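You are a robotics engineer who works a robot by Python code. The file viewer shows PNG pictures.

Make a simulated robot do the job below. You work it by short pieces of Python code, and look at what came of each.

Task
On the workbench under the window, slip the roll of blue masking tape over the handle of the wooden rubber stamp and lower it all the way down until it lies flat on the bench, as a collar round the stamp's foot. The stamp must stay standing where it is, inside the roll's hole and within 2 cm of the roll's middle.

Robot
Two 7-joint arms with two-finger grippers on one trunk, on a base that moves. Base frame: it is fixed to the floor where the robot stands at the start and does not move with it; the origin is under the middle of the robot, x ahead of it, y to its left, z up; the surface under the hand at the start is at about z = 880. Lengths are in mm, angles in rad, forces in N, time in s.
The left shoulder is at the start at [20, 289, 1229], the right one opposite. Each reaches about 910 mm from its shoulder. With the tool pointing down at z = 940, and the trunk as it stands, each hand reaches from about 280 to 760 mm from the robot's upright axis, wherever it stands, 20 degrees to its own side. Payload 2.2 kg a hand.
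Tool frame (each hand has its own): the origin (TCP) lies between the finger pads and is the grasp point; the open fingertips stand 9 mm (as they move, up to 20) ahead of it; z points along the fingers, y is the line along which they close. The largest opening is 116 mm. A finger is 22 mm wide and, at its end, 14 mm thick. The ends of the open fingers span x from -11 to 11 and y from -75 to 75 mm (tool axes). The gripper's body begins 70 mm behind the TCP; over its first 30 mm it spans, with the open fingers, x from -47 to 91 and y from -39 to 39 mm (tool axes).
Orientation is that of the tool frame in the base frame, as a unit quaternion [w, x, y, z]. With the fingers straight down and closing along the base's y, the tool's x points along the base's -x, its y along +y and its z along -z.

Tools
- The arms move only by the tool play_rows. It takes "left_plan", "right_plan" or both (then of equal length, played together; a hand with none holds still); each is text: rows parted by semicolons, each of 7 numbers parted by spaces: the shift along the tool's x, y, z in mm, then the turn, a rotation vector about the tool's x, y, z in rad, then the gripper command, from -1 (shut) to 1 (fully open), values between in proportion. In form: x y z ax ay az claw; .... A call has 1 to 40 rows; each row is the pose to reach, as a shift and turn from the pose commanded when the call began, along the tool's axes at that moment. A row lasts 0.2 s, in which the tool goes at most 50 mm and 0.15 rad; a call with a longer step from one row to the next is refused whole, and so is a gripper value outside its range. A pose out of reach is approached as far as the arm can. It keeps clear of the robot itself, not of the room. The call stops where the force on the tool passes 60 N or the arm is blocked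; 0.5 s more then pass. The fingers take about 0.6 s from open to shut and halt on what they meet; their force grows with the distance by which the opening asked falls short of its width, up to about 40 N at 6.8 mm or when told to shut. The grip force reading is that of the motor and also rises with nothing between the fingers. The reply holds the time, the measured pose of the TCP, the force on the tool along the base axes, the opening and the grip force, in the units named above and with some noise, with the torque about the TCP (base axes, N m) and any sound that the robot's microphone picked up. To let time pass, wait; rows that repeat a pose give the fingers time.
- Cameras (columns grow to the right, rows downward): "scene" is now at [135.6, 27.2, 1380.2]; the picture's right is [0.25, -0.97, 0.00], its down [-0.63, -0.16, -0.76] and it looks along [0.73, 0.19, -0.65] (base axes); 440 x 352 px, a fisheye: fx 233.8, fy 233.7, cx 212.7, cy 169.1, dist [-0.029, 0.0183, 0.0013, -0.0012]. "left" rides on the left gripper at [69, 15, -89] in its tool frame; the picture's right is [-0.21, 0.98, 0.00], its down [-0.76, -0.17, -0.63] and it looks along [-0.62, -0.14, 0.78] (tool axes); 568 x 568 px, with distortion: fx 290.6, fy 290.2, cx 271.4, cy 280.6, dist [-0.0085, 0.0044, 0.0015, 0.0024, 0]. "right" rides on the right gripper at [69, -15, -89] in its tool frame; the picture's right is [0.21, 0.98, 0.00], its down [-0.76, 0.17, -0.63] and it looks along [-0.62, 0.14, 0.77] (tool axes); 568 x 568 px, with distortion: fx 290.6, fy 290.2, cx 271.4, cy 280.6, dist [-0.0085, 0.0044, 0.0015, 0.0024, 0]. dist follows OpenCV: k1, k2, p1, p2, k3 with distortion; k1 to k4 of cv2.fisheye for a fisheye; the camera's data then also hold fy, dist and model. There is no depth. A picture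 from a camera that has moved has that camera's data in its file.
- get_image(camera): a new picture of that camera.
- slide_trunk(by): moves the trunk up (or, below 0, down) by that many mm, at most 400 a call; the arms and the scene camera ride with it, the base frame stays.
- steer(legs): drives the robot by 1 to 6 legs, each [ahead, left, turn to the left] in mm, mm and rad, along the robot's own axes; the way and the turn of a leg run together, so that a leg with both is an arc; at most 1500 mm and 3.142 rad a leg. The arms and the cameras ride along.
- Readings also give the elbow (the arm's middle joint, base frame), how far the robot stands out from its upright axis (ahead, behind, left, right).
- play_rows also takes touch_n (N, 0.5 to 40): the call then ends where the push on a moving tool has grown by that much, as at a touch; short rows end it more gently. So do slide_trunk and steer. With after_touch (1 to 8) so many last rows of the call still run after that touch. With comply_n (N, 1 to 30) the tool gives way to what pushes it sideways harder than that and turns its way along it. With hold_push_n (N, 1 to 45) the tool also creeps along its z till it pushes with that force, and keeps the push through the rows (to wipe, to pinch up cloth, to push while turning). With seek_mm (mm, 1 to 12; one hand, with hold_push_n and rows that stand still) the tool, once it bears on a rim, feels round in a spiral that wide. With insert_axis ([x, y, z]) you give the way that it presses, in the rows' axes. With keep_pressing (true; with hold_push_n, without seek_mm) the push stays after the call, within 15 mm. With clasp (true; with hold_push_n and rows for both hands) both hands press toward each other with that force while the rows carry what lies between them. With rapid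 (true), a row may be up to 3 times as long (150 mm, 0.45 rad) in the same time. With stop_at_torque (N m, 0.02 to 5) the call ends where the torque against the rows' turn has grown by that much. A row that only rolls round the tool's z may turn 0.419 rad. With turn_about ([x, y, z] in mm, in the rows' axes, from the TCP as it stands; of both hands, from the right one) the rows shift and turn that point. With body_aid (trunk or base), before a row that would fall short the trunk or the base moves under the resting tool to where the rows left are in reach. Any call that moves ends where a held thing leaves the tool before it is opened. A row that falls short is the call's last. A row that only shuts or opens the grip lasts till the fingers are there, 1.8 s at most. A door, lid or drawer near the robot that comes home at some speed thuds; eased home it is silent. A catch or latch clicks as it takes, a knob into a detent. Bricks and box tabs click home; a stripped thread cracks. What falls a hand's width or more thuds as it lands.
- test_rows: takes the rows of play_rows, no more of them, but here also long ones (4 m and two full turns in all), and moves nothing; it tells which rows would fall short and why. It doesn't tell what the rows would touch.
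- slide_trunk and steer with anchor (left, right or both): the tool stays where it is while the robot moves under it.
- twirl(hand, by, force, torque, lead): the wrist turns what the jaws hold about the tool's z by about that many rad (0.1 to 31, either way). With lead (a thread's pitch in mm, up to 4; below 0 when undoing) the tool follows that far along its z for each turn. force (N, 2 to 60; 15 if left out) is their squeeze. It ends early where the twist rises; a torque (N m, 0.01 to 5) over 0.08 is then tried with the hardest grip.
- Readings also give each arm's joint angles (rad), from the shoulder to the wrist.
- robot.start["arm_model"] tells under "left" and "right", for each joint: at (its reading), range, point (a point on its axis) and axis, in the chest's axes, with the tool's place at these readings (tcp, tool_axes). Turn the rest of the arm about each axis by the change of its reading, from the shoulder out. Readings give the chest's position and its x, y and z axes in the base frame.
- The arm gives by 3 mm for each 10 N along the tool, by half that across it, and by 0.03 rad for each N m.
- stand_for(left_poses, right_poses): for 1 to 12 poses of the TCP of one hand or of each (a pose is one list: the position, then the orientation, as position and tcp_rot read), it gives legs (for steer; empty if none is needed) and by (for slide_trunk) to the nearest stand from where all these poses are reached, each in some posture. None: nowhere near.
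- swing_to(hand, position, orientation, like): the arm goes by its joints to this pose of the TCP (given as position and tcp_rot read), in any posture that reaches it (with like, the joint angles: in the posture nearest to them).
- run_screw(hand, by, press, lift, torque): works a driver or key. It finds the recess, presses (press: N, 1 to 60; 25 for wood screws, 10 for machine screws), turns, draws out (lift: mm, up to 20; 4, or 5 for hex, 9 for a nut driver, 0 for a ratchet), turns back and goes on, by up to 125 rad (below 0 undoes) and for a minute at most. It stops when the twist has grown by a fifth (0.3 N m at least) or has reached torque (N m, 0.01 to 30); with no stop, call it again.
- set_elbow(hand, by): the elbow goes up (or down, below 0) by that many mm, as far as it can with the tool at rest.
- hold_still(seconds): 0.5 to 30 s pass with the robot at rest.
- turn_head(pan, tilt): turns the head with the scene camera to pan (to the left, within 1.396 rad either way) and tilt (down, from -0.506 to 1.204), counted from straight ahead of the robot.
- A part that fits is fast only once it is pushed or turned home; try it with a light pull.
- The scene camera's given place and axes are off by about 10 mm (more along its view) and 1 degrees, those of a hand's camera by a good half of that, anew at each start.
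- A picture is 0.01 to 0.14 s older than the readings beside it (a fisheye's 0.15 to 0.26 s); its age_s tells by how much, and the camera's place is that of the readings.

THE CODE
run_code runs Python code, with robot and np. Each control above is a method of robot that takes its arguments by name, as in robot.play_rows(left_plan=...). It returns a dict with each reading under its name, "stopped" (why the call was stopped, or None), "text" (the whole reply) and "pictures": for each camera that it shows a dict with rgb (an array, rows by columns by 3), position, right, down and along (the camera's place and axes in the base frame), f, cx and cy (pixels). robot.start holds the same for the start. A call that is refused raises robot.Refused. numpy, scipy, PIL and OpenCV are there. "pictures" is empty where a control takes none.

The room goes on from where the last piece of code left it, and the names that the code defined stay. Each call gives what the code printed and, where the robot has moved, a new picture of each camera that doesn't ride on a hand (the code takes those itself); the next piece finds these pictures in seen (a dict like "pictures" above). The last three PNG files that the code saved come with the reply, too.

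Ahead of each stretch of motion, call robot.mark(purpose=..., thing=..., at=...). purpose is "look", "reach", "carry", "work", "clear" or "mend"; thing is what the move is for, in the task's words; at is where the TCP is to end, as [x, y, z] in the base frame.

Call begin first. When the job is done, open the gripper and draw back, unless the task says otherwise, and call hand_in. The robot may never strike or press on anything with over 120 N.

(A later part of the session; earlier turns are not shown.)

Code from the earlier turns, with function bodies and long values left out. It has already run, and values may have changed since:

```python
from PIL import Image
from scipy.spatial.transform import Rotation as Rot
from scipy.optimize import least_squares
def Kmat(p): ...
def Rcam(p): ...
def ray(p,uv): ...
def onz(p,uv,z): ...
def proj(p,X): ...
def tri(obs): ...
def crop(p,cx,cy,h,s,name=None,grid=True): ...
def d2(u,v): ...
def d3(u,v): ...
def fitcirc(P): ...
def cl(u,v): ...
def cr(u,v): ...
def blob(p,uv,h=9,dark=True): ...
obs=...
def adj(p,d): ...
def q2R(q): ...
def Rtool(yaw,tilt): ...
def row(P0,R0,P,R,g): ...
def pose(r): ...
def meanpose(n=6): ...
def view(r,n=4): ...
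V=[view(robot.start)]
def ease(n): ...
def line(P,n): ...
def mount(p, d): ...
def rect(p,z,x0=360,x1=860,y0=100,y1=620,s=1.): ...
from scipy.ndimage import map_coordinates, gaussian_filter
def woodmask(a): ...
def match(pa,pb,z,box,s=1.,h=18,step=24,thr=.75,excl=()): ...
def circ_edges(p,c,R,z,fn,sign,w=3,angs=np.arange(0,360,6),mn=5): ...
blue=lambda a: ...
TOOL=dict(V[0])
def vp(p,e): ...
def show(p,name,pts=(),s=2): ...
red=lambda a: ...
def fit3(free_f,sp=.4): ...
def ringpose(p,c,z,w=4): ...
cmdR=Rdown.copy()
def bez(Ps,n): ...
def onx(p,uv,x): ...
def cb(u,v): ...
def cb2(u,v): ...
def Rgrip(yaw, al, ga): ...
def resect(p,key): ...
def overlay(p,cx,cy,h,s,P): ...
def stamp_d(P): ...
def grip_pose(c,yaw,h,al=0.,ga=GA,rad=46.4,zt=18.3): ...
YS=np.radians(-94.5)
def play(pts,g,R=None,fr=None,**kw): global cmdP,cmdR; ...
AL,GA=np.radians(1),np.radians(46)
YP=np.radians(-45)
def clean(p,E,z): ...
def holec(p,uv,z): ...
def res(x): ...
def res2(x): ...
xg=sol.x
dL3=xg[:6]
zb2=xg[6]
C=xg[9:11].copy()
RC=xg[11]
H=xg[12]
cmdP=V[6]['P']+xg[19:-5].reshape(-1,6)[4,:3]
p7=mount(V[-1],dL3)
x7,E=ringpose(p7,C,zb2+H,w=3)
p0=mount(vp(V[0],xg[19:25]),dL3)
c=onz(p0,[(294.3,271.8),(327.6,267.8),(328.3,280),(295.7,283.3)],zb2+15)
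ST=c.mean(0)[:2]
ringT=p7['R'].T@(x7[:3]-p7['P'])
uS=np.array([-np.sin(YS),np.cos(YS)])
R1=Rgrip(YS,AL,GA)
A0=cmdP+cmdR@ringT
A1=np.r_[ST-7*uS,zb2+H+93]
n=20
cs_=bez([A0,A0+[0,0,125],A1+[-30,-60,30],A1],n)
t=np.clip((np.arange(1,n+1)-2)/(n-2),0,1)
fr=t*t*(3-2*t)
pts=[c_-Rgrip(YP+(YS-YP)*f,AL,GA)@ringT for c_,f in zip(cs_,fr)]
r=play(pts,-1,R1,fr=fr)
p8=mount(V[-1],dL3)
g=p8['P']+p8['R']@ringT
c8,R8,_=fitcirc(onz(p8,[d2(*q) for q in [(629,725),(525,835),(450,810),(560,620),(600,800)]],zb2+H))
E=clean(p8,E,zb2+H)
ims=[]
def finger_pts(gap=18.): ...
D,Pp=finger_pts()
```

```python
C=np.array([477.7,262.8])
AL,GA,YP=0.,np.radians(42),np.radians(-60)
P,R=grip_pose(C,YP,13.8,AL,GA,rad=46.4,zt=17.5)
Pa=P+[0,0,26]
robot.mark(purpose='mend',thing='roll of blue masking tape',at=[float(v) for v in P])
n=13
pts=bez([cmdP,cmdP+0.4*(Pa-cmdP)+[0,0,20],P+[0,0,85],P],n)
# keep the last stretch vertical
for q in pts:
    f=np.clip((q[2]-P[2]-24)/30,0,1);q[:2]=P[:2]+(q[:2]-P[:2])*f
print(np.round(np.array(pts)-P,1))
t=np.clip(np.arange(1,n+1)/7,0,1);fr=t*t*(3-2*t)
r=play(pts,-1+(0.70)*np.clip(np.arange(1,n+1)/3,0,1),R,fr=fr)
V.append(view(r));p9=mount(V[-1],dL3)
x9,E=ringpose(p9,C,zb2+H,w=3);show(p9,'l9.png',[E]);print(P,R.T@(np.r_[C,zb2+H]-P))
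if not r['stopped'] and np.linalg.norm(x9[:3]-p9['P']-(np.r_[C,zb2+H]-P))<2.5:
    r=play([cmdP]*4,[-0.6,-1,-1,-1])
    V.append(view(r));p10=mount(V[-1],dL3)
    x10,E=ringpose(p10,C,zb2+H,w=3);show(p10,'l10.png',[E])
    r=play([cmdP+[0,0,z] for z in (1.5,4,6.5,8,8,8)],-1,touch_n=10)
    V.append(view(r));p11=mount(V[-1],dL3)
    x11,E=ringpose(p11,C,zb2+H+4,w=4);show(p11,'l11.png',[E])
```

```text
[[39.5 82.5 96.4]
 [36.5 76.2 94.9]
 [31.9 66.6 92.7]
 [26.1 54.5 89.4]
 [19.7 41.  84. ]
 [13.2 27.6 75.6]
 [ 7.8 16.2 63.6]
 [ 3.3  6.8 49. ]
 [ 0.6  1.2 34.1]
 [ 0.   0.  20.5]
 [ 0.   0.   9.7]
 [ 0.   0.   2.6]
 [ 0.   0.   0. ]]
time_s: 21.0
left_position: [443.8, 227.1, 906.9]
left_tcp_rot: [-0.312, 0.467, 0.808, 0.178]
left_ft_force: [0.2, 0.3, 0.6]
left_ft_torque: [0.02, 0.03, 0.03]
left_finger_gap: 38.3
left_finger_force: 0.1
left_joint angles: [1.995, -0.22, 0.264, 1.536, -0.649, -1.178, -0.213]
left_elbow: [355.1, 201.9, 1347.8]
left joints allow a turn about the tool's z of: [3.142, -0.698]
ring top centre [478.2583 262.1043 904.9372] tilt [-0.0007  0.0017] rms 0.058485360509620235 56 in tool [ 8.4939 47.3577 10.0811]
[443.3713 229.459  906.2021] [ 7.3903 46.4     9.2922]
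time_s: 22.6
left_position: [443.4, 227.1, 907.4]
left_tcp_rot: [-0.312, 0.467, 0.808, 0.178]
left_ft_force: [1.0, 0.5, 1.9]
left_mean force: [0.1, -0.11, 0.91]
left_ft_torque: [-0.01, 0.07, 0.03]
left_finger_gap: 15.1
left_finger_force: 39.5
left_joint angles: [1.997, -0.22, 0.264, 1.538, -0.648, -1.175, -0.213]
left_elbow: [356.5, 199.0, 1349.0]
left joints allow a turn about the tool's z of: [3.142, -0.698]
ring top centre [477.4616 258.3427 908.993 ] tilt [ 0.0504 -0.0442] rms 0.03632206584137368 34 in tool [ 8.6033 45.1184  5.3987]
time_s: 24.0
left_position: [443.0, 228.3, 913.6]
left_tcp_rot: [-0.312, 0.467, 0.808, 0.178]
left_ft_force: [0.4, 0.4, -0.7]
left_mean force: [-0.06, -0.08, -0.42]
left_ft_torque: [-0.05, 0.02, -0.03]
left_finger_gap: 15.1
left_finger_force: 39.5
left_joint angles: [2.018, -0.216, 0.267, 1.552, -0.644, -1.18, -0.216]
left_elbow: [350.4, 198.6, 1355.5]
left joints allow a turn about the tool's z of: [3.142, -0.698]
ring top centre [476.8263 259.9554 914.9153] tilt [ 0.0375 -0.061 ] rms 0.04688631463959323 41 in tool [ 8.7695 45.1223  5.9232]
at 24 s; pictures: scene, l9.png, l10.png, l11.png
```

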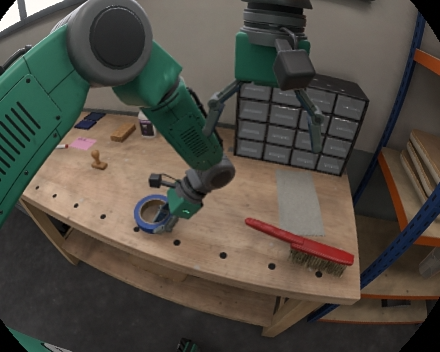

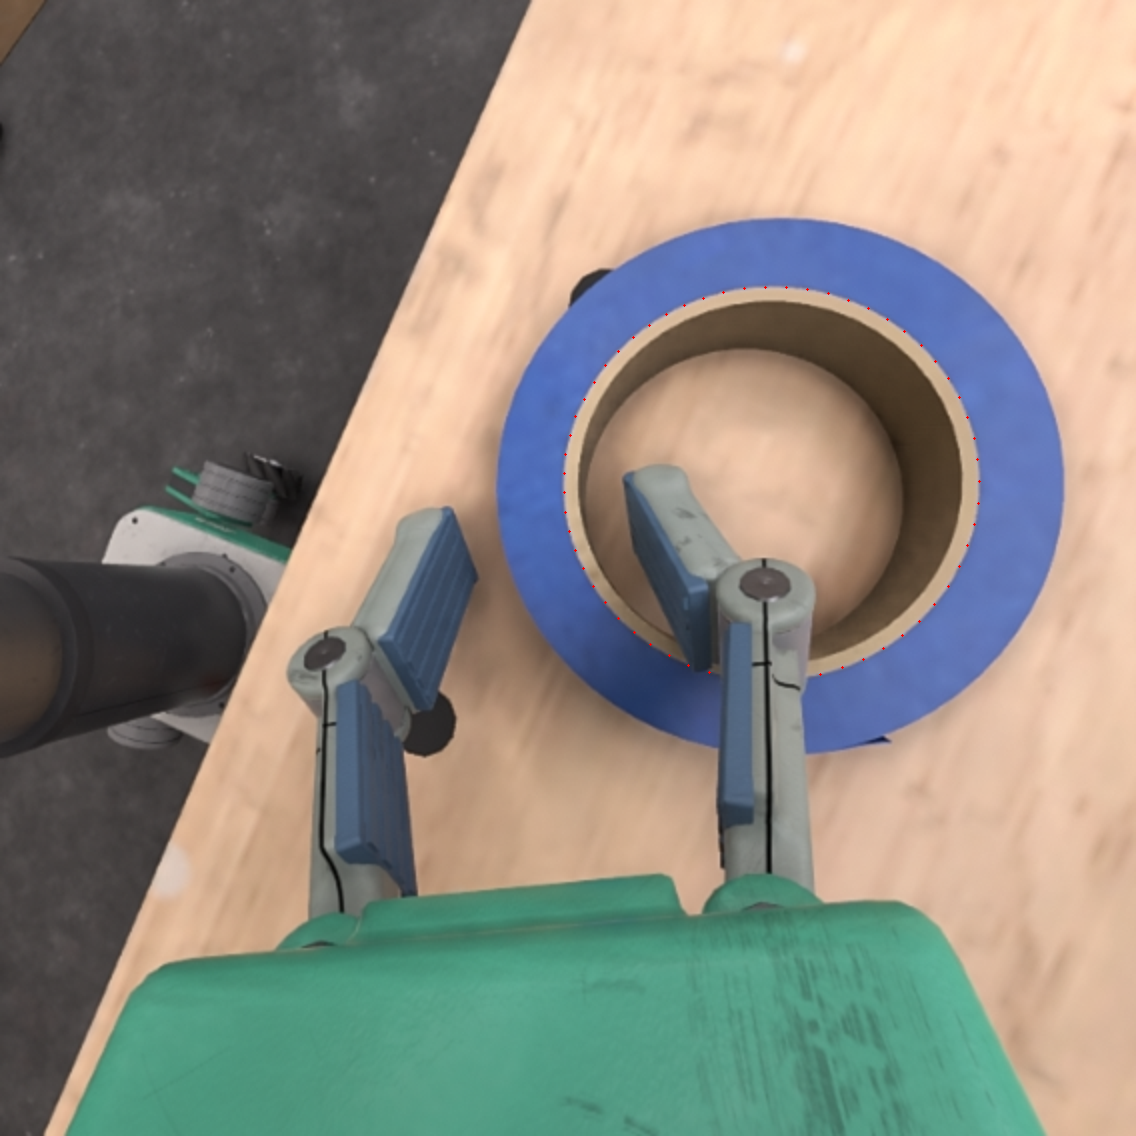

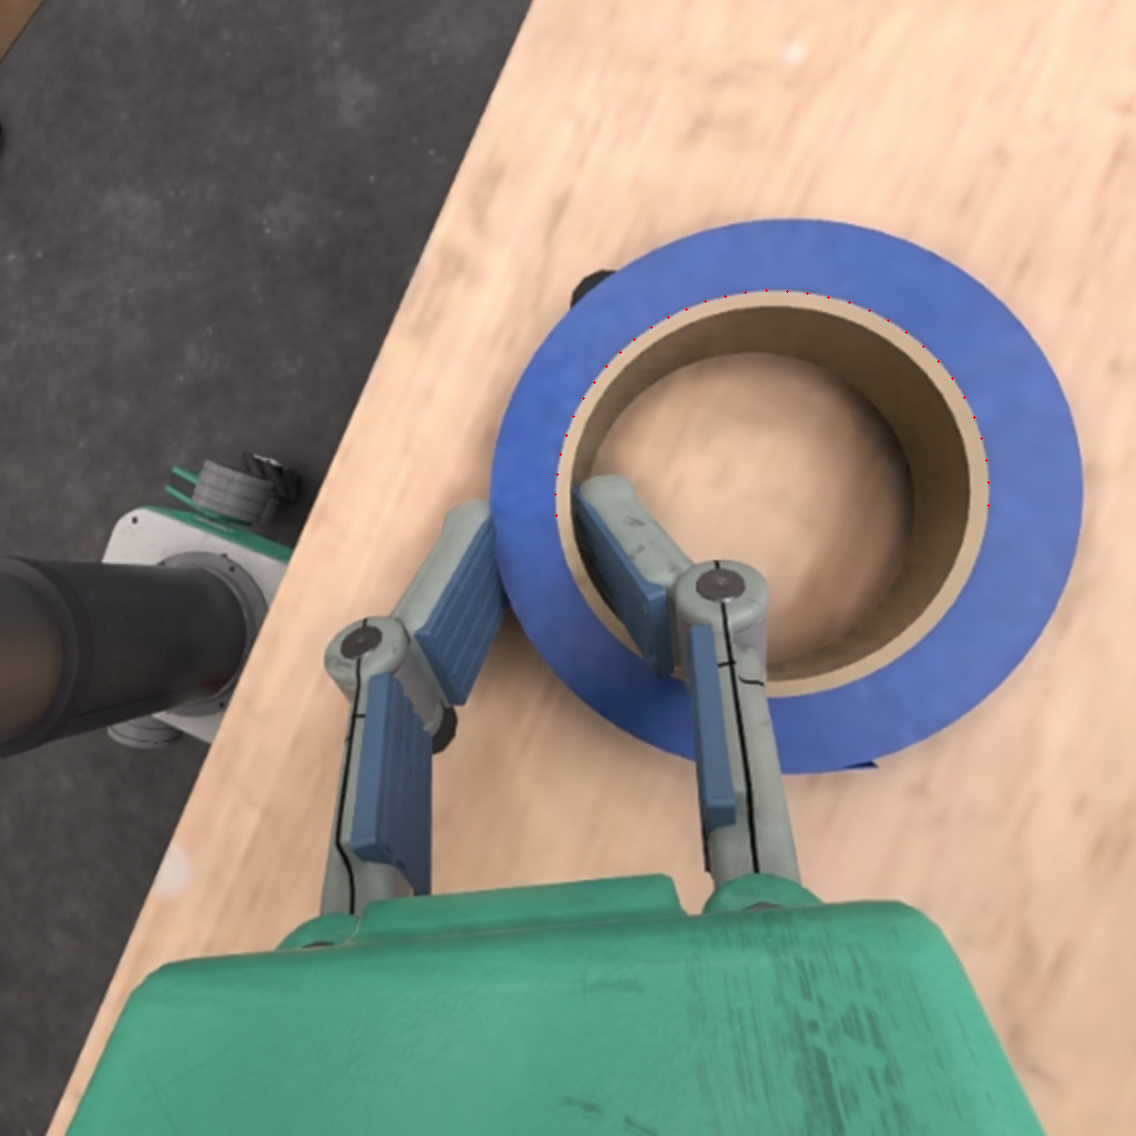

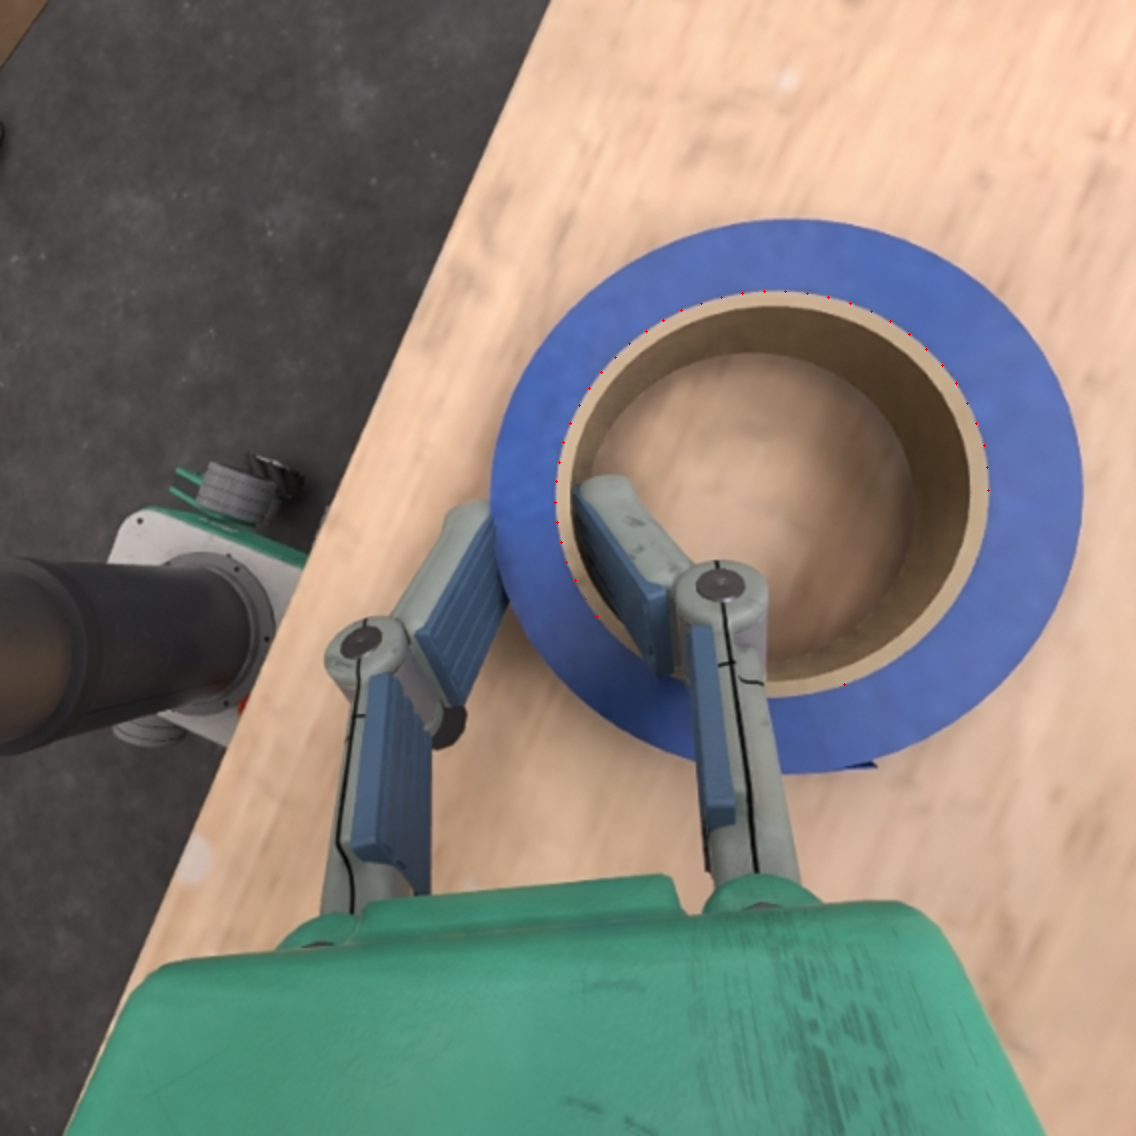

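```python
def edges3(p,c,n,Rr_,fn,sign,w,angs,mn=4):
    g=fn(p['rgb'].astype(float));e1=np.cross([0,1,0],n);e1/=np.linalg.norm(e1);e2=np.cross(n,e1);out=[]
    for a in np.radians(angs):
        rs=np.linspace(Rr_-w,Rr_+w,61);uv=proj(p,c+rs[:,None]*(np.cos(a)*e1+np.sin(a)*e2))
        v=map_coordinates(g,[uv[:,1],uv[:,0]],order=1,mode='nearest');dv=gaussian_filter(np.gradient(v),3)*sign
        k=dv.argmax();px=np.linalg.norm(uv[1]-uv[0])
        if 3<k<57 and dv[k]/px>mn: out.append(uv[k])
    return np.array(out)
def ring3(p,c,n,ws=(4,2,1.5)):
    c=np.array(c,float);n=np.array(n,float)
    for w in ws:
        Es=[(edges3(p,c,n,RC,blue,1,w,np.arange(0,360,4)),RC),(edges3(p,c,n,55.8,blue,-1,w,np.arange(0,360,4)),55.8)]
        def nn(x): v=np.array([x[3],x[4],1.]);return v/np.linalg.norm(v)
        def res(x):
            o=[]
            for E,R_ in Es:
                d=ray(p,E);t=((x[:3]-p['position'])@nn(x))/(d@nn(x));o.append(np.linalg.norm(p['position']+d*t[:,None]-x[:3],axis=1)-R_)
            return np.concatenate(o)
        s=least_squares(res,np.r_[c,n[:2]/n[2]],loss='cauchy',f_scale=.25 if w<3 else 1);c,n=s.x[:3],nn(s.x)
    print('ring',c,'n',n,'med',np.median(np.abs(s.fun)).round(3),len(s.fun),'tool',p['R'].T@(c-p['P']),p['R'].T@n)
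    return c,n,np.vstack([E for E,_ in Es])
ring3(p9,x9[:3],[0,0,1])
ring3(p10,x10[:3],[-.05,-.04,1])
c_,n_,E=ring3(p11,x11[:3],[-.05,-.04,1])
ringT=p11['R'].T@(c_-p11['P']);nT=p11['R'].T@n_
def place_R(tilt=0.,yaw=YS):
    R=Rgrip(yaw,AL,GA);u=np.array([-np.sin(yaw),np.cos(yaw),0])
    want=np.array([0,0,1.])*np.cos(tilt)-u*np.sin(tilt);v=np.cross(R@nT,want)
    return Rot.from_rotvec(v/np.linalg.norm(v)*np.arcsin(np.linalg.norm(v))).as_matrix()@R
for tl in (0,2,4):
  for dx,dy in ((0,0),(2,0),(3,0),(2.5,1),(4,0)):
    R=place_R(np.radians(tl),-np.pi/2);n=R@nT
    T=np.array([-dx,-dy,55.8*np.sin(np.radians(tl))])+H*n-R@ringT
    Wp=np.vstack([D,Pp])@R.T+T;Ou=(D*[1,-1,1])@R.T+T
    f,h=stamp_d(Wp);hs=min(stamp_d(Wp+[0,0,dz])[1].min() for dz in range(0,17,4))
    print(tl,dx,dy,'foot %.1f handle %.1f swept %.1f low %.1f corner %.1f'%(f.min(),h.min(),hs,min(Wp[:,2].min(),Ou[:,2].min()),37.9-np.hypot(14.3+dx,30.7+dy)),Wp[h.argmin()].round())
```

```text
ring [478.2378 262.0831 905.0849] n [0.0011 0.0018 1.    ] med 0.049 170 tool [ 8.5868 47.3288  9.9661] [ 0.6712 -0.0019 -0.7413]
ring [477.2255 258.7016 908.9573] n [-0.0595 -0.0361  0.9976] med 0.051 172 tool [ 8.8976 45.0937  5.7128] [ 0.6676 -0.0734 -0.7409]
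ring [476.8423 259.8786 915.1231] n [-0.0595 -0.037   0.9975] med 0.051 172 tool [ 8.8536 45.0969  5.7192] [ 0.667  -0.0738 -0.7414]
0 0 0 foot 5.7 handle 3.7 swept -0.4 low 2.6 corner 4.0 [ -6. -14.  46.]
0 2 0 foot 7.5 handle 4.6 swept 1.1 low 2.6 corner 3.1 [ -8. -14.  46.]
0 3 0 foot 8.4 handle 4.9 swept 1.6 low 2.6 corner 2.7 [ -8. -15.  47.]
0 2.5 1 foot 8.0 handle 5.5 swept 2.2 low 2.6 corner 2.0 [ -8. -15.  46.]
0 4 0 foot 9.3 handle 5.4 swept 2.1 low 2.6 corner 2.2 [ -9. -15.  47.]
2 0 0 foot 6.7 handle 3.6 swept 0.9 low 3.6 corner 4.0 [ -7. -14.  47.]
2 2 0 foot 8.5 handle 4.5 swept 2.0 low 3.6 corner 3.1 [ -9. -14.  47.]
2 3 0 foot 9.5 handle 5.1 swept 2.6 low 3.6 corner 2.7 [-10. -14.  47.]
2 2.5 1 foot 9.0 handle 5.6 swept 3.1 low 3.6 corner 2.0 [-10. -15.  47.]
2 4 0 foot 10.4 handle 5.7 swept 3.2 low 3.6 corner 2.2 [-11. -14.  47.]
4 0 0 foot 7.6 handle 3.8 swept 1.6 low 4.6 corner 4.0 [ -9. -14.  49.]
4 2 0 foot 9.5 handle 4.9 swept 2.7 low 4.6 corner 3.1 [-11. -14.  49.]
4 3 0 foot 10.4 handle 5.5 swept 3.4 low 4.6 corner 2.7 [-11. -15.  51.]
4 2.5 1 foot 9.9 handle 6.0 swept 3.8 low 4.6 corner 2.0 [-11. -15.  49.]
4 4 0 foot 11.3 handle 6.1 swept 4.0 low 4.6 corner 2.2 [-12. -15.  51.]
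at 24 s; pictures: none, as the robot has not moved
```

```python
cmdP=np.array([443.2,227.7,914.3])
uS=np.array([-np.sin(YS),np.cos(YS)]);vS=np.array([-uS[1],uS[0]])
botT=ringT-H*nT
def place_pose(dx,dy,h,tl,st=None):
    st=ST if st is None else st
    R=place_R(np.radians(tl));return np.r_[st-dx*uS-dy*vS,zb2+h]-R@botT,R
P1,R1=place_pose(7,3,96,8)
A0=cmdP+cmdR@botT;A1=P1+R1@botT
n=24
cs_=bez([A0,A0+[0,0,120],A1+[-30,-60,30],A1],n)
t=np.clip((np.arange(1,n+1)-2)/(n-2),0,1);fr=t*t*(3-2*t)
dv=Rot.from_matrix(cmdR.T@R1).as_rotvec()
pts=[c_-cmdR@Rot.from_rotvec(dv*f).as_matrix()@botT for c_,f in zip(cs_,fr)]
robot.mark(purpose='carry',thing='roll of blue masking tape',at=[float(v) for v in place_pose(2,0,0,0)[0]])
r=play(pts,-1,R1,fr=fr)
V.append(view(r));p12=mount(V[-1],dL3);show(p12,'l12.png',[proj(p12,c)]);print(P1)
if not r['stopped']: c12,n12,E=ring3(p12,p12['P']+p12['R']@ringT,p12['R']@nT)
```

```text
time_s: 29.3
left_position: [574.1, 558.5, 995.0]
left_tcp_rot: [-0.221, 0.675, 0.644, 0.285]
left_ft_force: [1.0, 0.0, -0.6]
left_ft_torque: [-0.01, 0.07, 0.03]
left_finger_gap: 15.1
left_finger_force: 39.7
left_joint angles: [2.18, 0.232, -0.098, 1.531, -1.272, -0.763, -0.838]
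left_elbow: [324.7, 376.4, 1403.4]
left joints allow a turn about the tool's z of: [2.094, -5.236]
[573.6235 556.8981 995.3695]
ring [619.6113 565.4932 999.7211] n [-0.1431  0.007   0.9897] med 0.051 170 tool [ 8.7426 45.0934  5.7118] [ 0.6662 -0.0749 -0.742 ]
at 29 s; pictures: scene, l12.png
```

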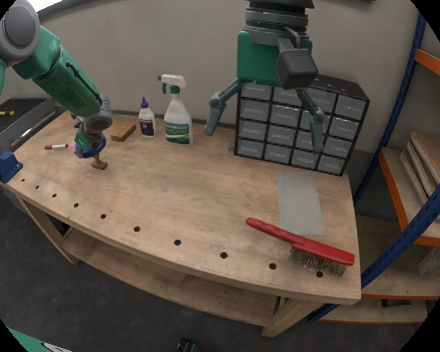

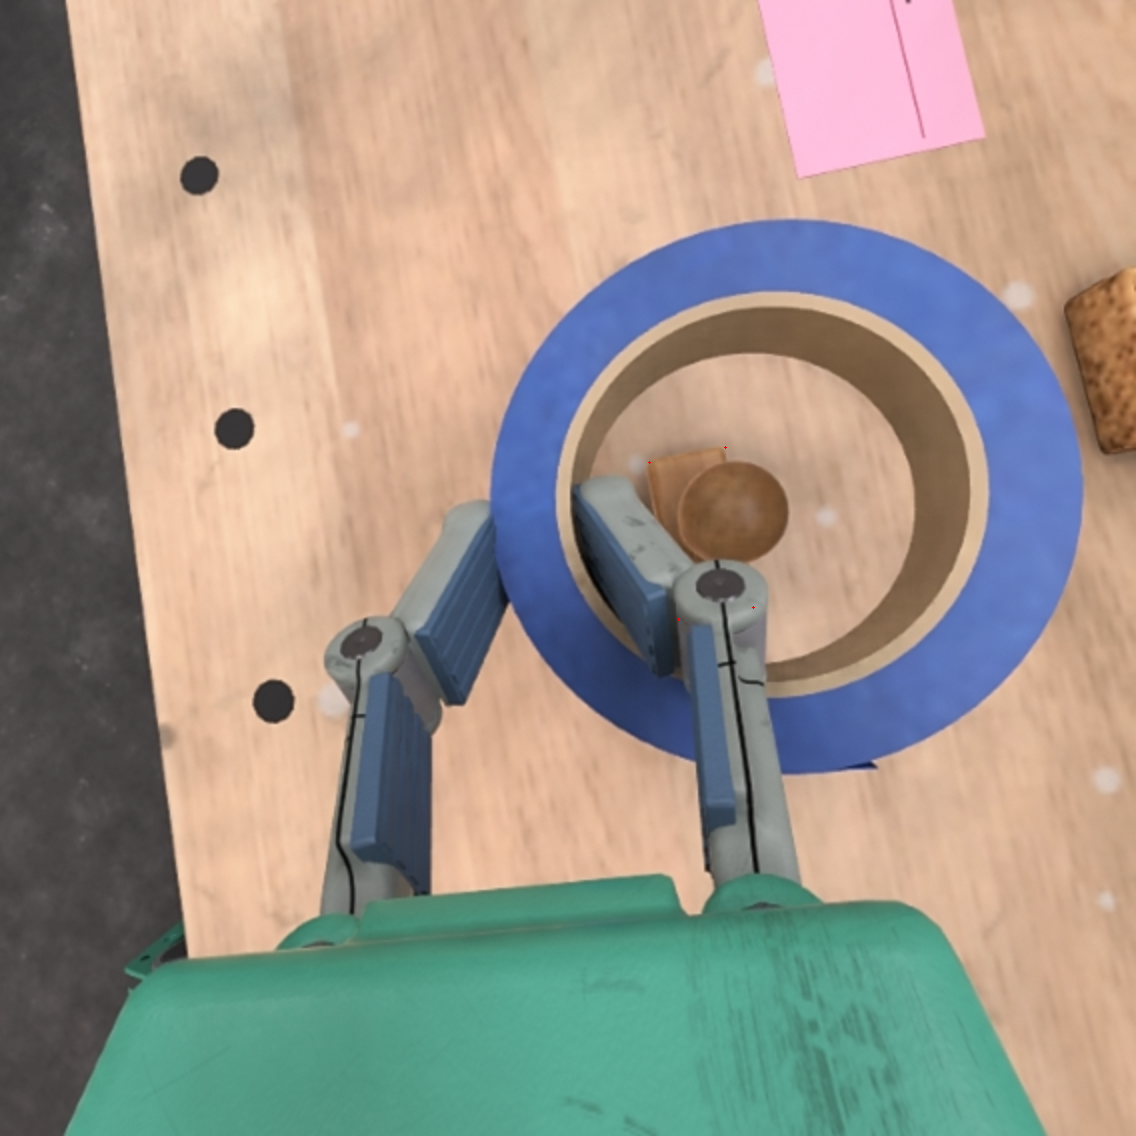

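```python
def knob_fit(p,g,angs,w=3):
    c_=onz(p,g,zb2+63)[0,:2]
    for _ in range(2):
        E=circ_edges(p,c_,15.5,zb2+63,lambda a:a[...,2],1,w=w,angs=angs,mn=3)
        d=ray(p,E);s=np.linalg.lstsq(d,np.ones(len(d)),rcond=None)[0];ax=s/np.linalg.norm(s);half=np.arccos(1/np.linalg.norm(s))
        t=(zb2+63-p['position'][2])/ax[2];c_=(p['position']+t*ax)[:2]
    print('knob',c_,'r',t*np.sin(half),len(E));return c_,E
kc,E=knob_fit(p12,d2(733,514),np.r_[-60:110:5,170:230:5])
print(tri([(p0,np.array([314.3,292])),(p12,proj(p12,np.r_[kc,zb2+63])[0])]))
for nme,uv in (('s1',blob(p12,d2(635,463),6,False)),('n1',d2(799,178)),('n2',d2(986,137)),('h7',holec(p12,d2(273,701),zb2)),('h8',holec(p12,d2(234,428),zb2)),('h9',holec(p12,d2(199,175),zb2))):
    print(nme,onz(p12,uv,zb2)[0]-onz(p0,[o[2] for o in obs if o[0]==nme and o[1]=='L'][0],zb2)[0])
def footpts(st,z=15,a=14.3,b=30.7): return np.array([np.r_[st+i*a*uS+j*b*vS,zb2+z] for i,j in((-1,-1),(-1,1),(1,1),(1,-1))])
Image.fromarray(np.hstack([overlay(p12,357,255,45,9,np.vstack([footpts(kc),onz(p12,E,zb2+63)])),crop(p12,357,255,45,9)])).save('a.png')
PROF=[(14,7.6),(20,7),(28,6.8),(35,7.2),(42,9.5),(49,12.8),(55,14.7),(62,15.5),(68,14.3),(73,11),(76.5,5.5),(78,0)]
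zz=np.linspace(14,78,65);PP=np.c_[np.interp(zz,*np.array(PROF).T),zz]
FE=np.array([[i*14.3,j*30.7,z] for i in(-1,1) for j in(-1,1) for z in np.linspace(0,15.5,8)])
def clear(P,R,st,gap=16.5,ring=True):
    Dd,Pq=finger_pts(gap);M=np.array([np.r_[uS,0],np.r_[vS,0],[0,0,1]]);o=np.r_[st,zb2]
    Wp=(np.vstack([Dd,Pq])@R.T+P-o)@M.T;Ou=((Dd*[1,-1,1])@R.T+P-o)@M.T;f,h=stamp_d(Wp)
    b=M@(P+R@botT-o);n=M@R@nT;q=FE-b;az=q@n;rr=np.linalg.norm(q-az[:,None]*n,axis=1)
    dc=np.where(az<0,np.hypot(np.maximum(37.9-rr,0),az),37.9-rr)
    return 'finger-foot %.1f finger-handle %.1f ring-foot %.1f low finger %.1f low ring %.1f'%(f.min(),h.min(),dc.min(),min(Wp[:,2].min(),Ou[:,2].min()),b[2]-55.8*np.hypot(*n[:2]))
for w in [(7,3,96,8),(5,3,80,8),(4,3,65,8),(4,3,55,8),(5,3,45,8),(5,3,35,8),(4,2,28,8),(3,1,22,8),(2.5,.5,20,8),(2,0,16,8),(2,0,12,8),(2,0,8,6),(2,0,4,3),(2,0,0,0),(0,3,65,8),(0,3,55,8),(2,3,45,8),(2,6,45,8)]:
    print(w,clear(*place_pose(*w),ST))
```

```text
knob [629.905  566.7468] r 15.305293579062546 39
(array([630.5241, 566.3491, 939.8806]), [array([ 0.3, -0. ]), array([0.1, 1. ])])
s1 [-0.3124  2.8789  0.    ]
n1 [-1.7245  0.4035  0.    ]
n2 [-2.4138  0.004   0.    ]
h7 [0.7587 1.4321 0.    ]
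h8 [0.7408 0.6164 0.    ]
h9 [ 0.847  -0.2441  0.    ]
(7, 3, 96, 8) finger-foot 83.4 finger-handle 32.9 ring-foot 78.7 low finger 92.3 low ring 88.2
(5, 3, 80, 8) finger-foot 67.4 finger-handle 21.7 ring-foot 62.6 low finger 76.3 low ring 72.2
(4, 3, 65, 8) finger-foot 52.8 finger-handle 15.0 ring-foot 47.6 low finger 61.3 low ring 57.2
(4, 3, 55, 8) finger-foot 43.5 finger-handle 12.9 ring-foot 37.7 low finger 51.3 low ring 47.2
(5, 3, 45, 8) finger-foot 35.1 finger-handle 12.6 ring-foot 28.0 low finger 41.3 low ring 37.2
(5, 3, 35, 8) finger-foot 27.1 finger-handle 12.4 ring-foot 18.1 low finger 31.3 low ring 27.2
(4, 2, 28, 8) finger-foot 21.7 finger-handle 9.5 ring-foot 11.4 low finger 24.3 low ring 20.2
(3, 1, 22, 8) finger-foot 17.5 finger-handle 6.7 ring-foot 6.3 low finger 18.3 low ring 14.2
(2.5, 0.5, 20, 8) finger-foot 16.1 finger-handle 5.6 ring-foot 5.2 low finger 16.3 low ring 12.2
(2, 0, 16, 8) finger-foot 14.2 finger-handle 4.7 ring-foot 4.3 low finger 12.3 low ring 8.2
(2, 0, 12, 8) finger-foot 13.0 finger-handle 5.2 ring-foot 3.0 low finger 8.3 low ring 4.2
(2, 0, 8, 6) finger-foot 11.7 finger-handle 4.7 ring-foot 2.8 low finger 6.6 low ring 2.2
(2, 0, 4, 3) finger-foot 10.1 finger-handle 4.4 ring-foot 2.9 low finger 5.2 low ring 1.1
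(2, 0, 0, 0) finger-foot 8.1 finger-handle 4.5 ring-foot 3.1 low finger 2.7 low ring -0.0
(0, 3, 65, 8) finger-foot 51.6 finger-handle 11.1 ring-foot 47.0 low finger 61.3 low ring 57.2
(0, 3, 55, 8) finger-foot 42.0 finger-handle 9.0 ring-foot 37.1 low finger 51.3 low ring 47.2
(2, 3, 45, 8) finger-foot 33.6 finger-handle 9.7 ring-foot 27.5 low finger 41.3 low ring 37.2
(2, 6, 45, 8) finger-foot 33.6 finger-handle 10.5 ring-foot 27.5 low finger 41.3 low ring 37.2
at 29 s; pictures: a.png
```

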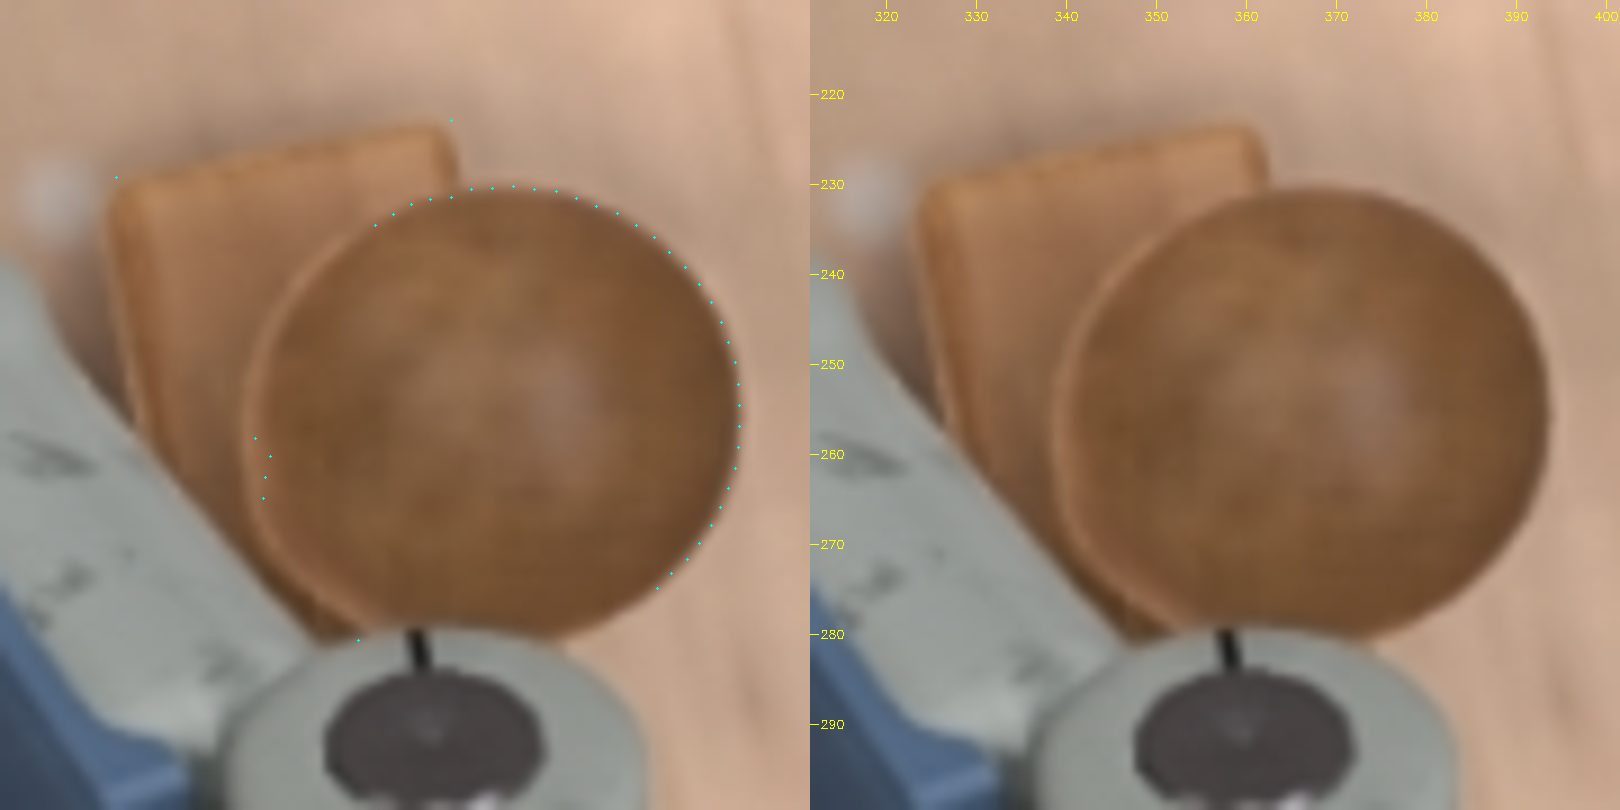

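```python
ST=np.array([629.7,566.4]);cmdP=np.array([573.95,558.1,995.1])
P2,R2=place_pose(3,1,24,8)
robot.mark(purpose='carry',thing='roll of blue masking tape',at=[float(v) for v in place_pose(2,0,0,0)[0]])
r=play(line(P2,10),-1,R2)
V.append(view(r));p13=mount(V[-1],dL3);show(p13,'l13.png',[proj(p13,footpts(ST))]);print(P2)
c13,n13,E=ring3(p13,p13['P']+p13['R']@ringT,p13['R']@nT,ws=(2,1.5))
```

```text
time_s: 32.0
left_position: [576.4, 557.8, 925.3]
left_tcp_rot: [-0.221, 0.675, 0.644, 0.285]
left_ft_force: [-0.8, -0.4, -0.7]
left_ft_torque: [-0.03, 0.06, 0.02]
left_finger_gap: 15.1
left_finger_force: 39.7
left_joint angles: [2.018, 0.229, -0.086, 1.456, -1.332, -0.717, -0.731]
left_elbow: [353.0, 373.0, 1354.1]
left joints allow a turn about the tool's z of: [2.269, -5.236]
[577.6156 559.059  923.3695]
ring [621.9191 564.7734 930.028 ] n [-0.1418  0.0071  0.9899] med 0.049 170 tool [ 8.7325 45.1031  5.6943] [ 0.6664 -0.0736 -0.742 ]
at 32 s; pictures: scene, l13.png
```

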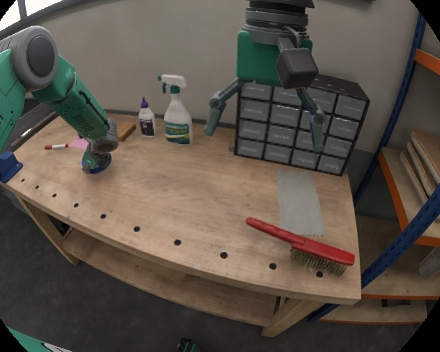

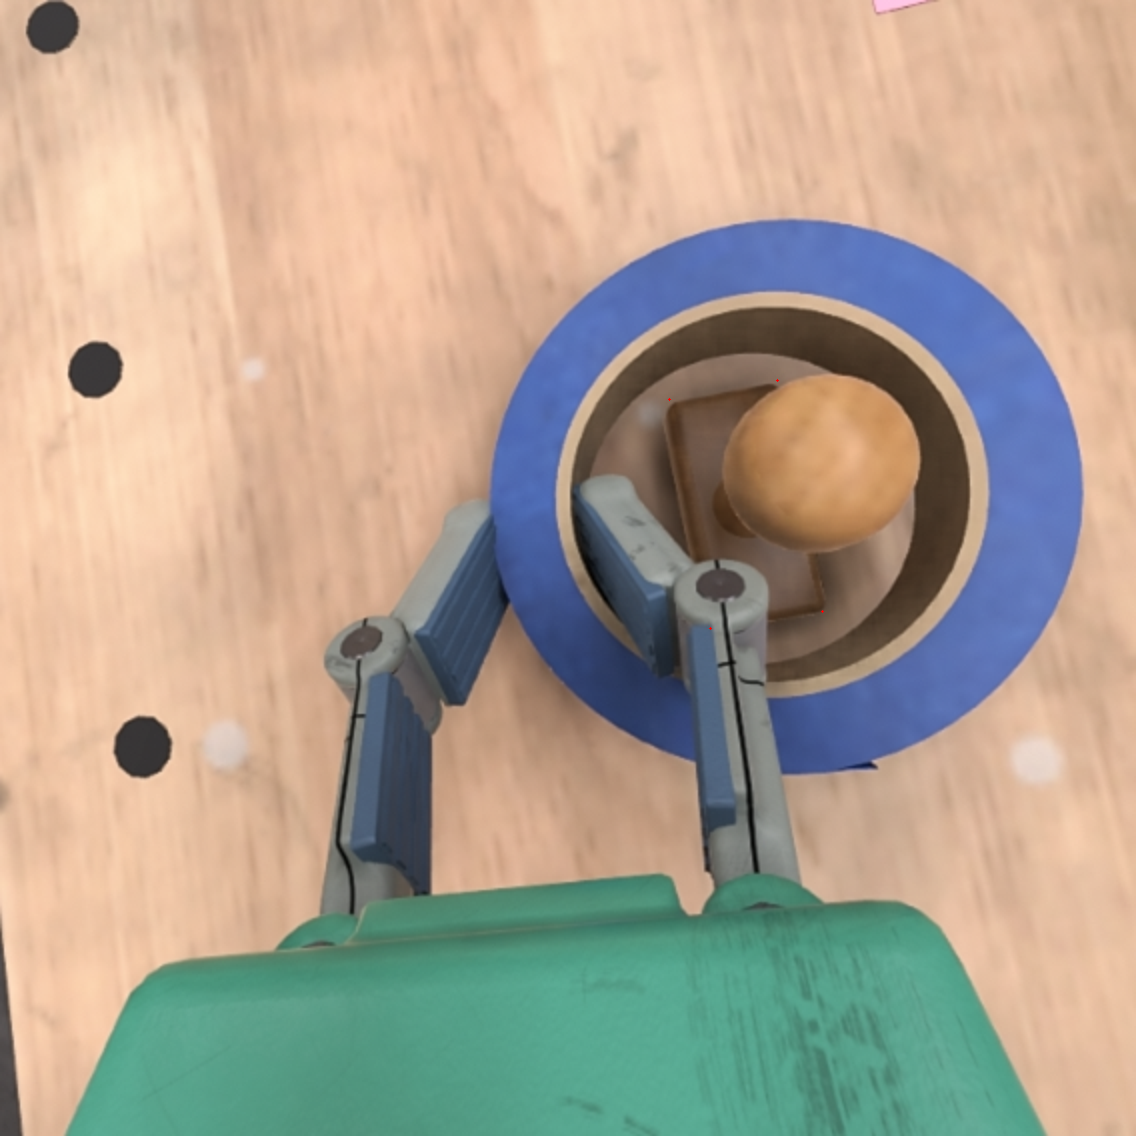

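```python
def foot_fit(p,st,sides,z=13.5):
    g=p['rgb'].astype(float)[...,2];o={}
    for nm,(ax,sg,ts) in sides.items():
        e,t_=(uS,vS) if ax==0 else (vS,uS);half=14.3 if ax==0 else 30.7;vals=[]
        for t in ts:
            rs=np.linspace(half-3,half+3,61);uv=proj(p,np.c_[st+t*t_+sg*rs[:,None]*e,np.full(61,zb2+z)])
            v=map_coordinates(g,[uv[:,1],uv[:,0]],order=1);vals.append(rs[gaussian_filter(np.gradient(v),3).argmax()])
        o[nm]=np.median(vals);print(nm,np.round(vals,1))
    return o
o=foot_fit(p13,ST,{'-u':(0,-1,[-5,0,5,10,15,20,25]),'+u':(0,1,[-27,-24,-21,-18]),'+v':(1,1,[-11,-7,-3,1,5,9]),'-v':(1,-1,[4,7,10,12])})
ST2=ST+uS*(o['+u']-o['-u'])/2+vS*(o['+v']-o['-v'])/2;print(ST2,o)
kc,E=knob_fit(p13,d2(818,463),np.arange(0,360,8))
print(clear(p13['P'],p13['R'],ST2))
Image.fromarray(overlay(p13,385,255,90,6,np.vstack([footpts(ST2,13.5),onz(p13,E,zb2+63)]))).save('a.png')
```

```text
-u [15.1 15.1 15.1 15.4 15.4 15.6 15.6]
+u [15.7 15.4 15.6 16.9]
+v [30.3 30.4 30.4 30.6 30.4 30.7]
-v [30.9 31.  30.9 31. ]
[629.803 566.116] {'-u': np.float64(15.400000000000002), '+u': np.float64(15.650000000000002), '+v': np.float64(30.400000000000002), '-v': np.float64(30.950000000000003)}
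knob [628.8793 565.7856] r 15.342462449770094 42
finger-foot 20.8 finger-handle 9.0 ring-foot 9.8 low finger 22.2 low ring 18.2
at 32 s; pictures: a.png
```

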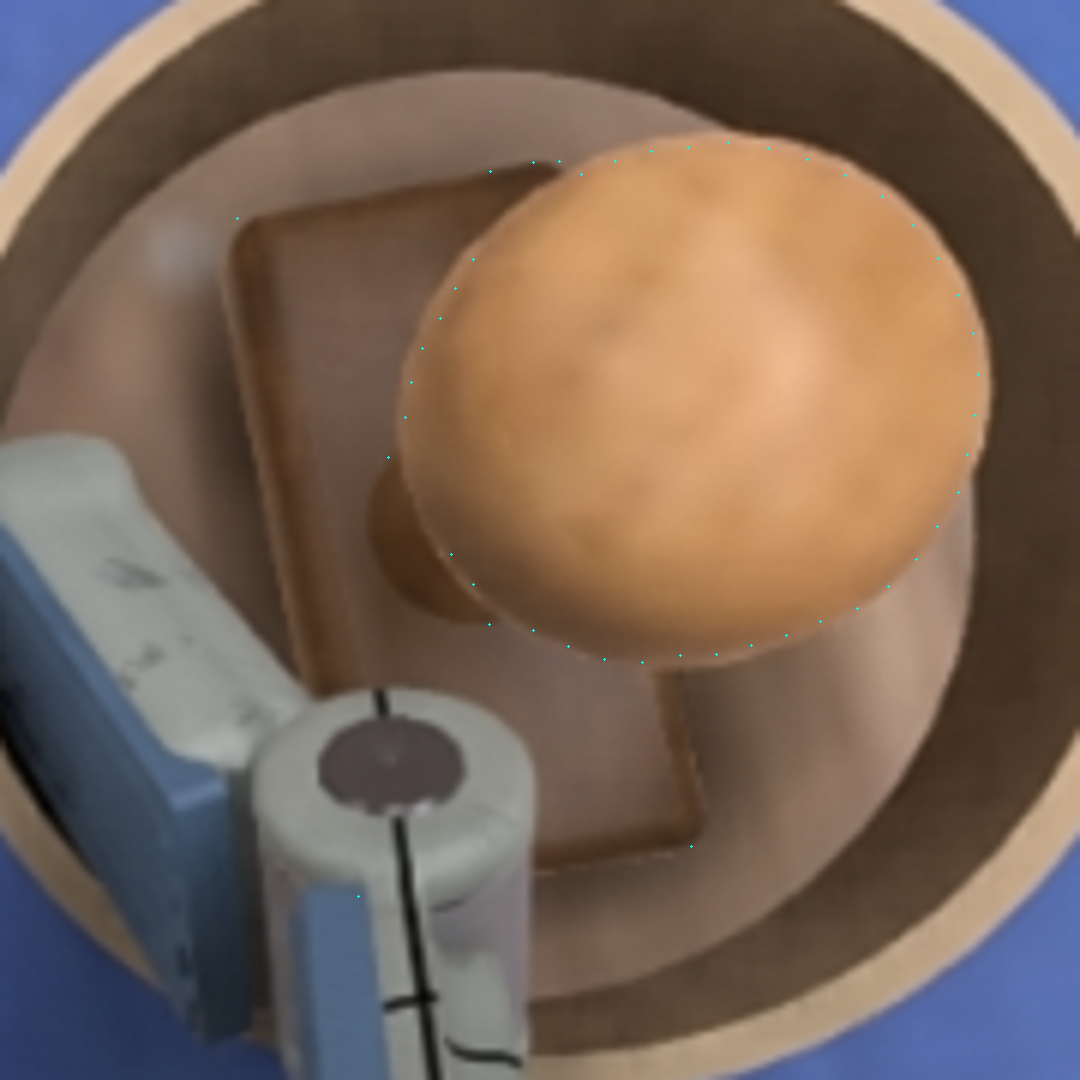

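```python
ST=np.array([629.7,566.1]);cmdP=p13['P'].copy()
way=[(3.3,1,23,8),(1.9,.3,19,7.8),(1.3,0,15,7.2),(1.3,0,11,5.8),(1.3,0,7.5,3.9),(1.3,0,4.5,2),(1.3,0,2,.6),(1.3,0,.3,0),(1.3,0,-.8,0),(1.3,0,-1.5,0)]
ps=[place_pose(*w) for w in way]
robot.mark(purpose='carry',thing='roll of blue masking tape',at=[float(v) for v in place_pose(1.3,0,0,0)[0]])
r=play([p for p,_ in ps],-1,ps[-1][1],fr=[1-w[3]/8 for w in way],touch_n=3)
V.append(view(r));p14=mount(V[-1],dL3);show(p14,'l14.png',[proj(p14,footpts(ST,13.5,15,30.6))]);print(place_pose(1.3,0,0,0)[0])
c14,n14,E=ring3(p14,p14['P']+p14['R']@ringT,p14['R']@nT,ws=(2,1.5));print('top should be',zb2+H)
print(clear(p14['P'],p14['R'],ST))
```

```text
time_s: 34.7
left_position: [580.9, 560.0, 906.2]
left_tcp_rot: [-0.267, 0.694, 0.624, 0.24]
left_ft_force: [0.7, 0.2, 1.0]
left_ft_torque: [-0.02, 0.06, -0.02]
left_finger_gap: 15.1
left_finger_force: 39.6
left_joint angles: [1.923, 0.258, -0.016, 1.3, -1.218, -0.846, -0.963]
left_elbow: [362.1, 381.2, 1323.0]
left joints allow a turn about the tool's z of: [1.92, -5.236]
stopped in row 10 (left hand): the force on the tool changed by as much as was asked; the commanded pose now lies on the row's line, as far along as the tool got
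[582.6292 559.366  905.9039]
ring [626.6933 566.717  904.5933] n [-0.0014  0.0013  1.    ] med 0.051 169 tool [ 8.7389 45.1219  5.6898] [ 0.6672 -0.0726 -0.7413]
top should be 904.2417438589403
finger-foot 9.2 finger-handle 4.4 ring-foot 2.2 low finger 3.0 low ring 0.2
at 35 s; pictures: scene, l14.png
```

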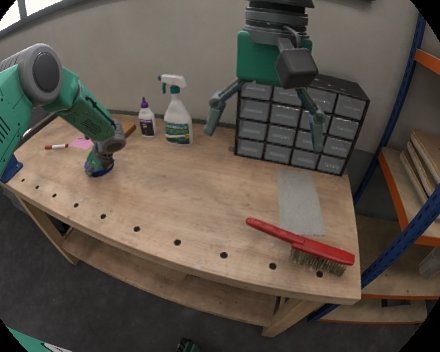

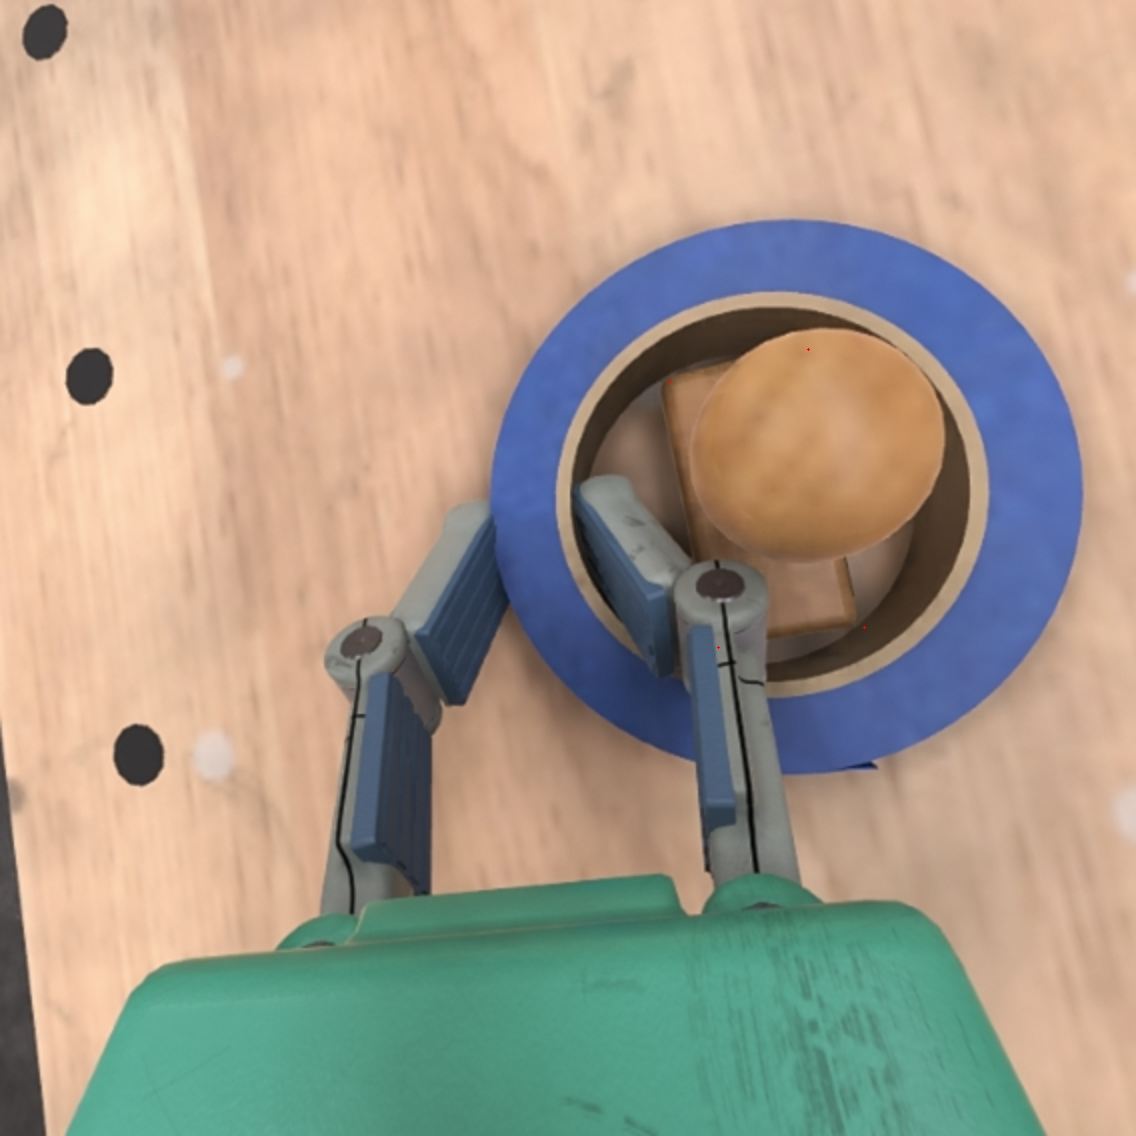

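```python
o=foot_fit(p14,ST,{'-u':(0,-1,[-5,0,5,10,15,20,25]),'+u':(0,1,[-28,-26,-24,-21]),'-v':(1,-1,[0,3,6,9])})
ST3=ST+uS*(o['+u']-o['-u'])/2+vS*(30.65-o['-v']);print(ST3)
kc,E=knob_fit(p14,d2(818,445),np.arange(0,360,8))
def ring_clear(P,R,gap):
    Dd,Pq=finger_pts(gap);out=[]
    for sg in (1,-1):
        Wp=(np.vstack([Dd,Pq])*[1,sg,1])@R.T+P-c14;rr=np.hypot(Wp[:,0],Wp[:,1])
        q=np.c_[np.abs(rr-46.85)-8.95,Wp[:,2]];out.append((np.linalg.norm(np.maximum(q,0),axis=1)+np.minimum(q.max(1),0)).min())
    return 'ring in %.1f out %.1f'%tuple(out)
Pn,Rn=p14['P'],p14['R']
print(ring_clear(Pn,Rn,16.3))
for gap in (24,26):
  print('gap',gap)
  for du,dv_,dz in [(0,0,0),(0,-1.5,2),(0,-4,5),(0,-7,9),(0,-10,14),(0,-12,20),(-1,-17,28),(-5,-28,42),(-15,-45,65)]:
    P=Pn+np.r_[du*uS+dv_*vS,dz];print((du,dv_,dz),clear(P,Rn,ST3,gap)[:36],ring_clear(P,Rn,gap))
```

```text
-u [11.3 16.7 16.8 17.1 17.3 17.3 17.3]
+u [13.3 14.8 14.4 14.3]
-v [30.2 30.1 29.9 30. ]
[628.3763 566.806 ]
knob [628.0889 566.8346] r 15.366026348457838 34
ring in -1.1 out -1.7
gap 24
(0, 0, 0) finger-foot 4.9 finger-handle 3.6 ri ring in 1.8 out 2.2
(0, -1.5, 2) finger-foot 5.7 finger-handle 4.2 ri ring in 1.5 out 2.1
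(0, -4, 5) finger-foot 6.8 finger-handle 5.4 ri ring in 0.7 out 2.0
(0, -7, 9) finger-foot 8.4 finger-handle 7.0 ri ring in -0.1 out 2.2
(0, -10, 14) finger-foot 10.5 finger-handle 9.2 r ring in -0.6 out 3.5
(0, -12, 20) finger-foot 14.2 finger-handle 9.1 r ring in 0.3 out 5.9
(-1, -17, 28) finger-foot 20.7 finger-handle 11.2  ring in 6.7 out 12.9
(-5, -28, 42) finger-foot 34.8 finger-handle 18.6  ring in 19.5 out 29.1
(-15, -45, 65) finger-foot 62.7 finger-handle 39.8  ring in 43.1 out 58.0
gap 26
(0, 0, 0) finger-foot 4.1 finger-handle 3.5 ri ring in 2.3 out 3.2
(0, -1.5, 2) finger-foot 4.8 finger-handle 4.0 ri ring in 2.0 out 3.2
(0, -4, 5) finger-foot 5.9 finger-handle 5.3 ri ring in 1.4 out 3.0
(0, -7, 9) finger-foot 7.4 finger-handle 6.9 ri ring in 0.6 out 3.2
(0, -10, 14) finger-foot 9.6 finger-handle 9.1 ri ring in -0.0 out 4.5
(0, -12, 20) finger-foot 13.3 finger-handle 8.6 r ring in 0.2 out 6.8
(-1, -17, 28) finger-foot 20.0 finger-handle 10.5  ring in 6.9 out 13.5
(-5, -28, 42) finger-foot 34.3 finger-handle 17.7  ring in 19.5 out 29.6
(-15, -45, 65) finger-foot 62.2 finger-handle 39.1  ring in 42.9 out 58.4
at 35 s; pictures: none, as the robot has not moved
```

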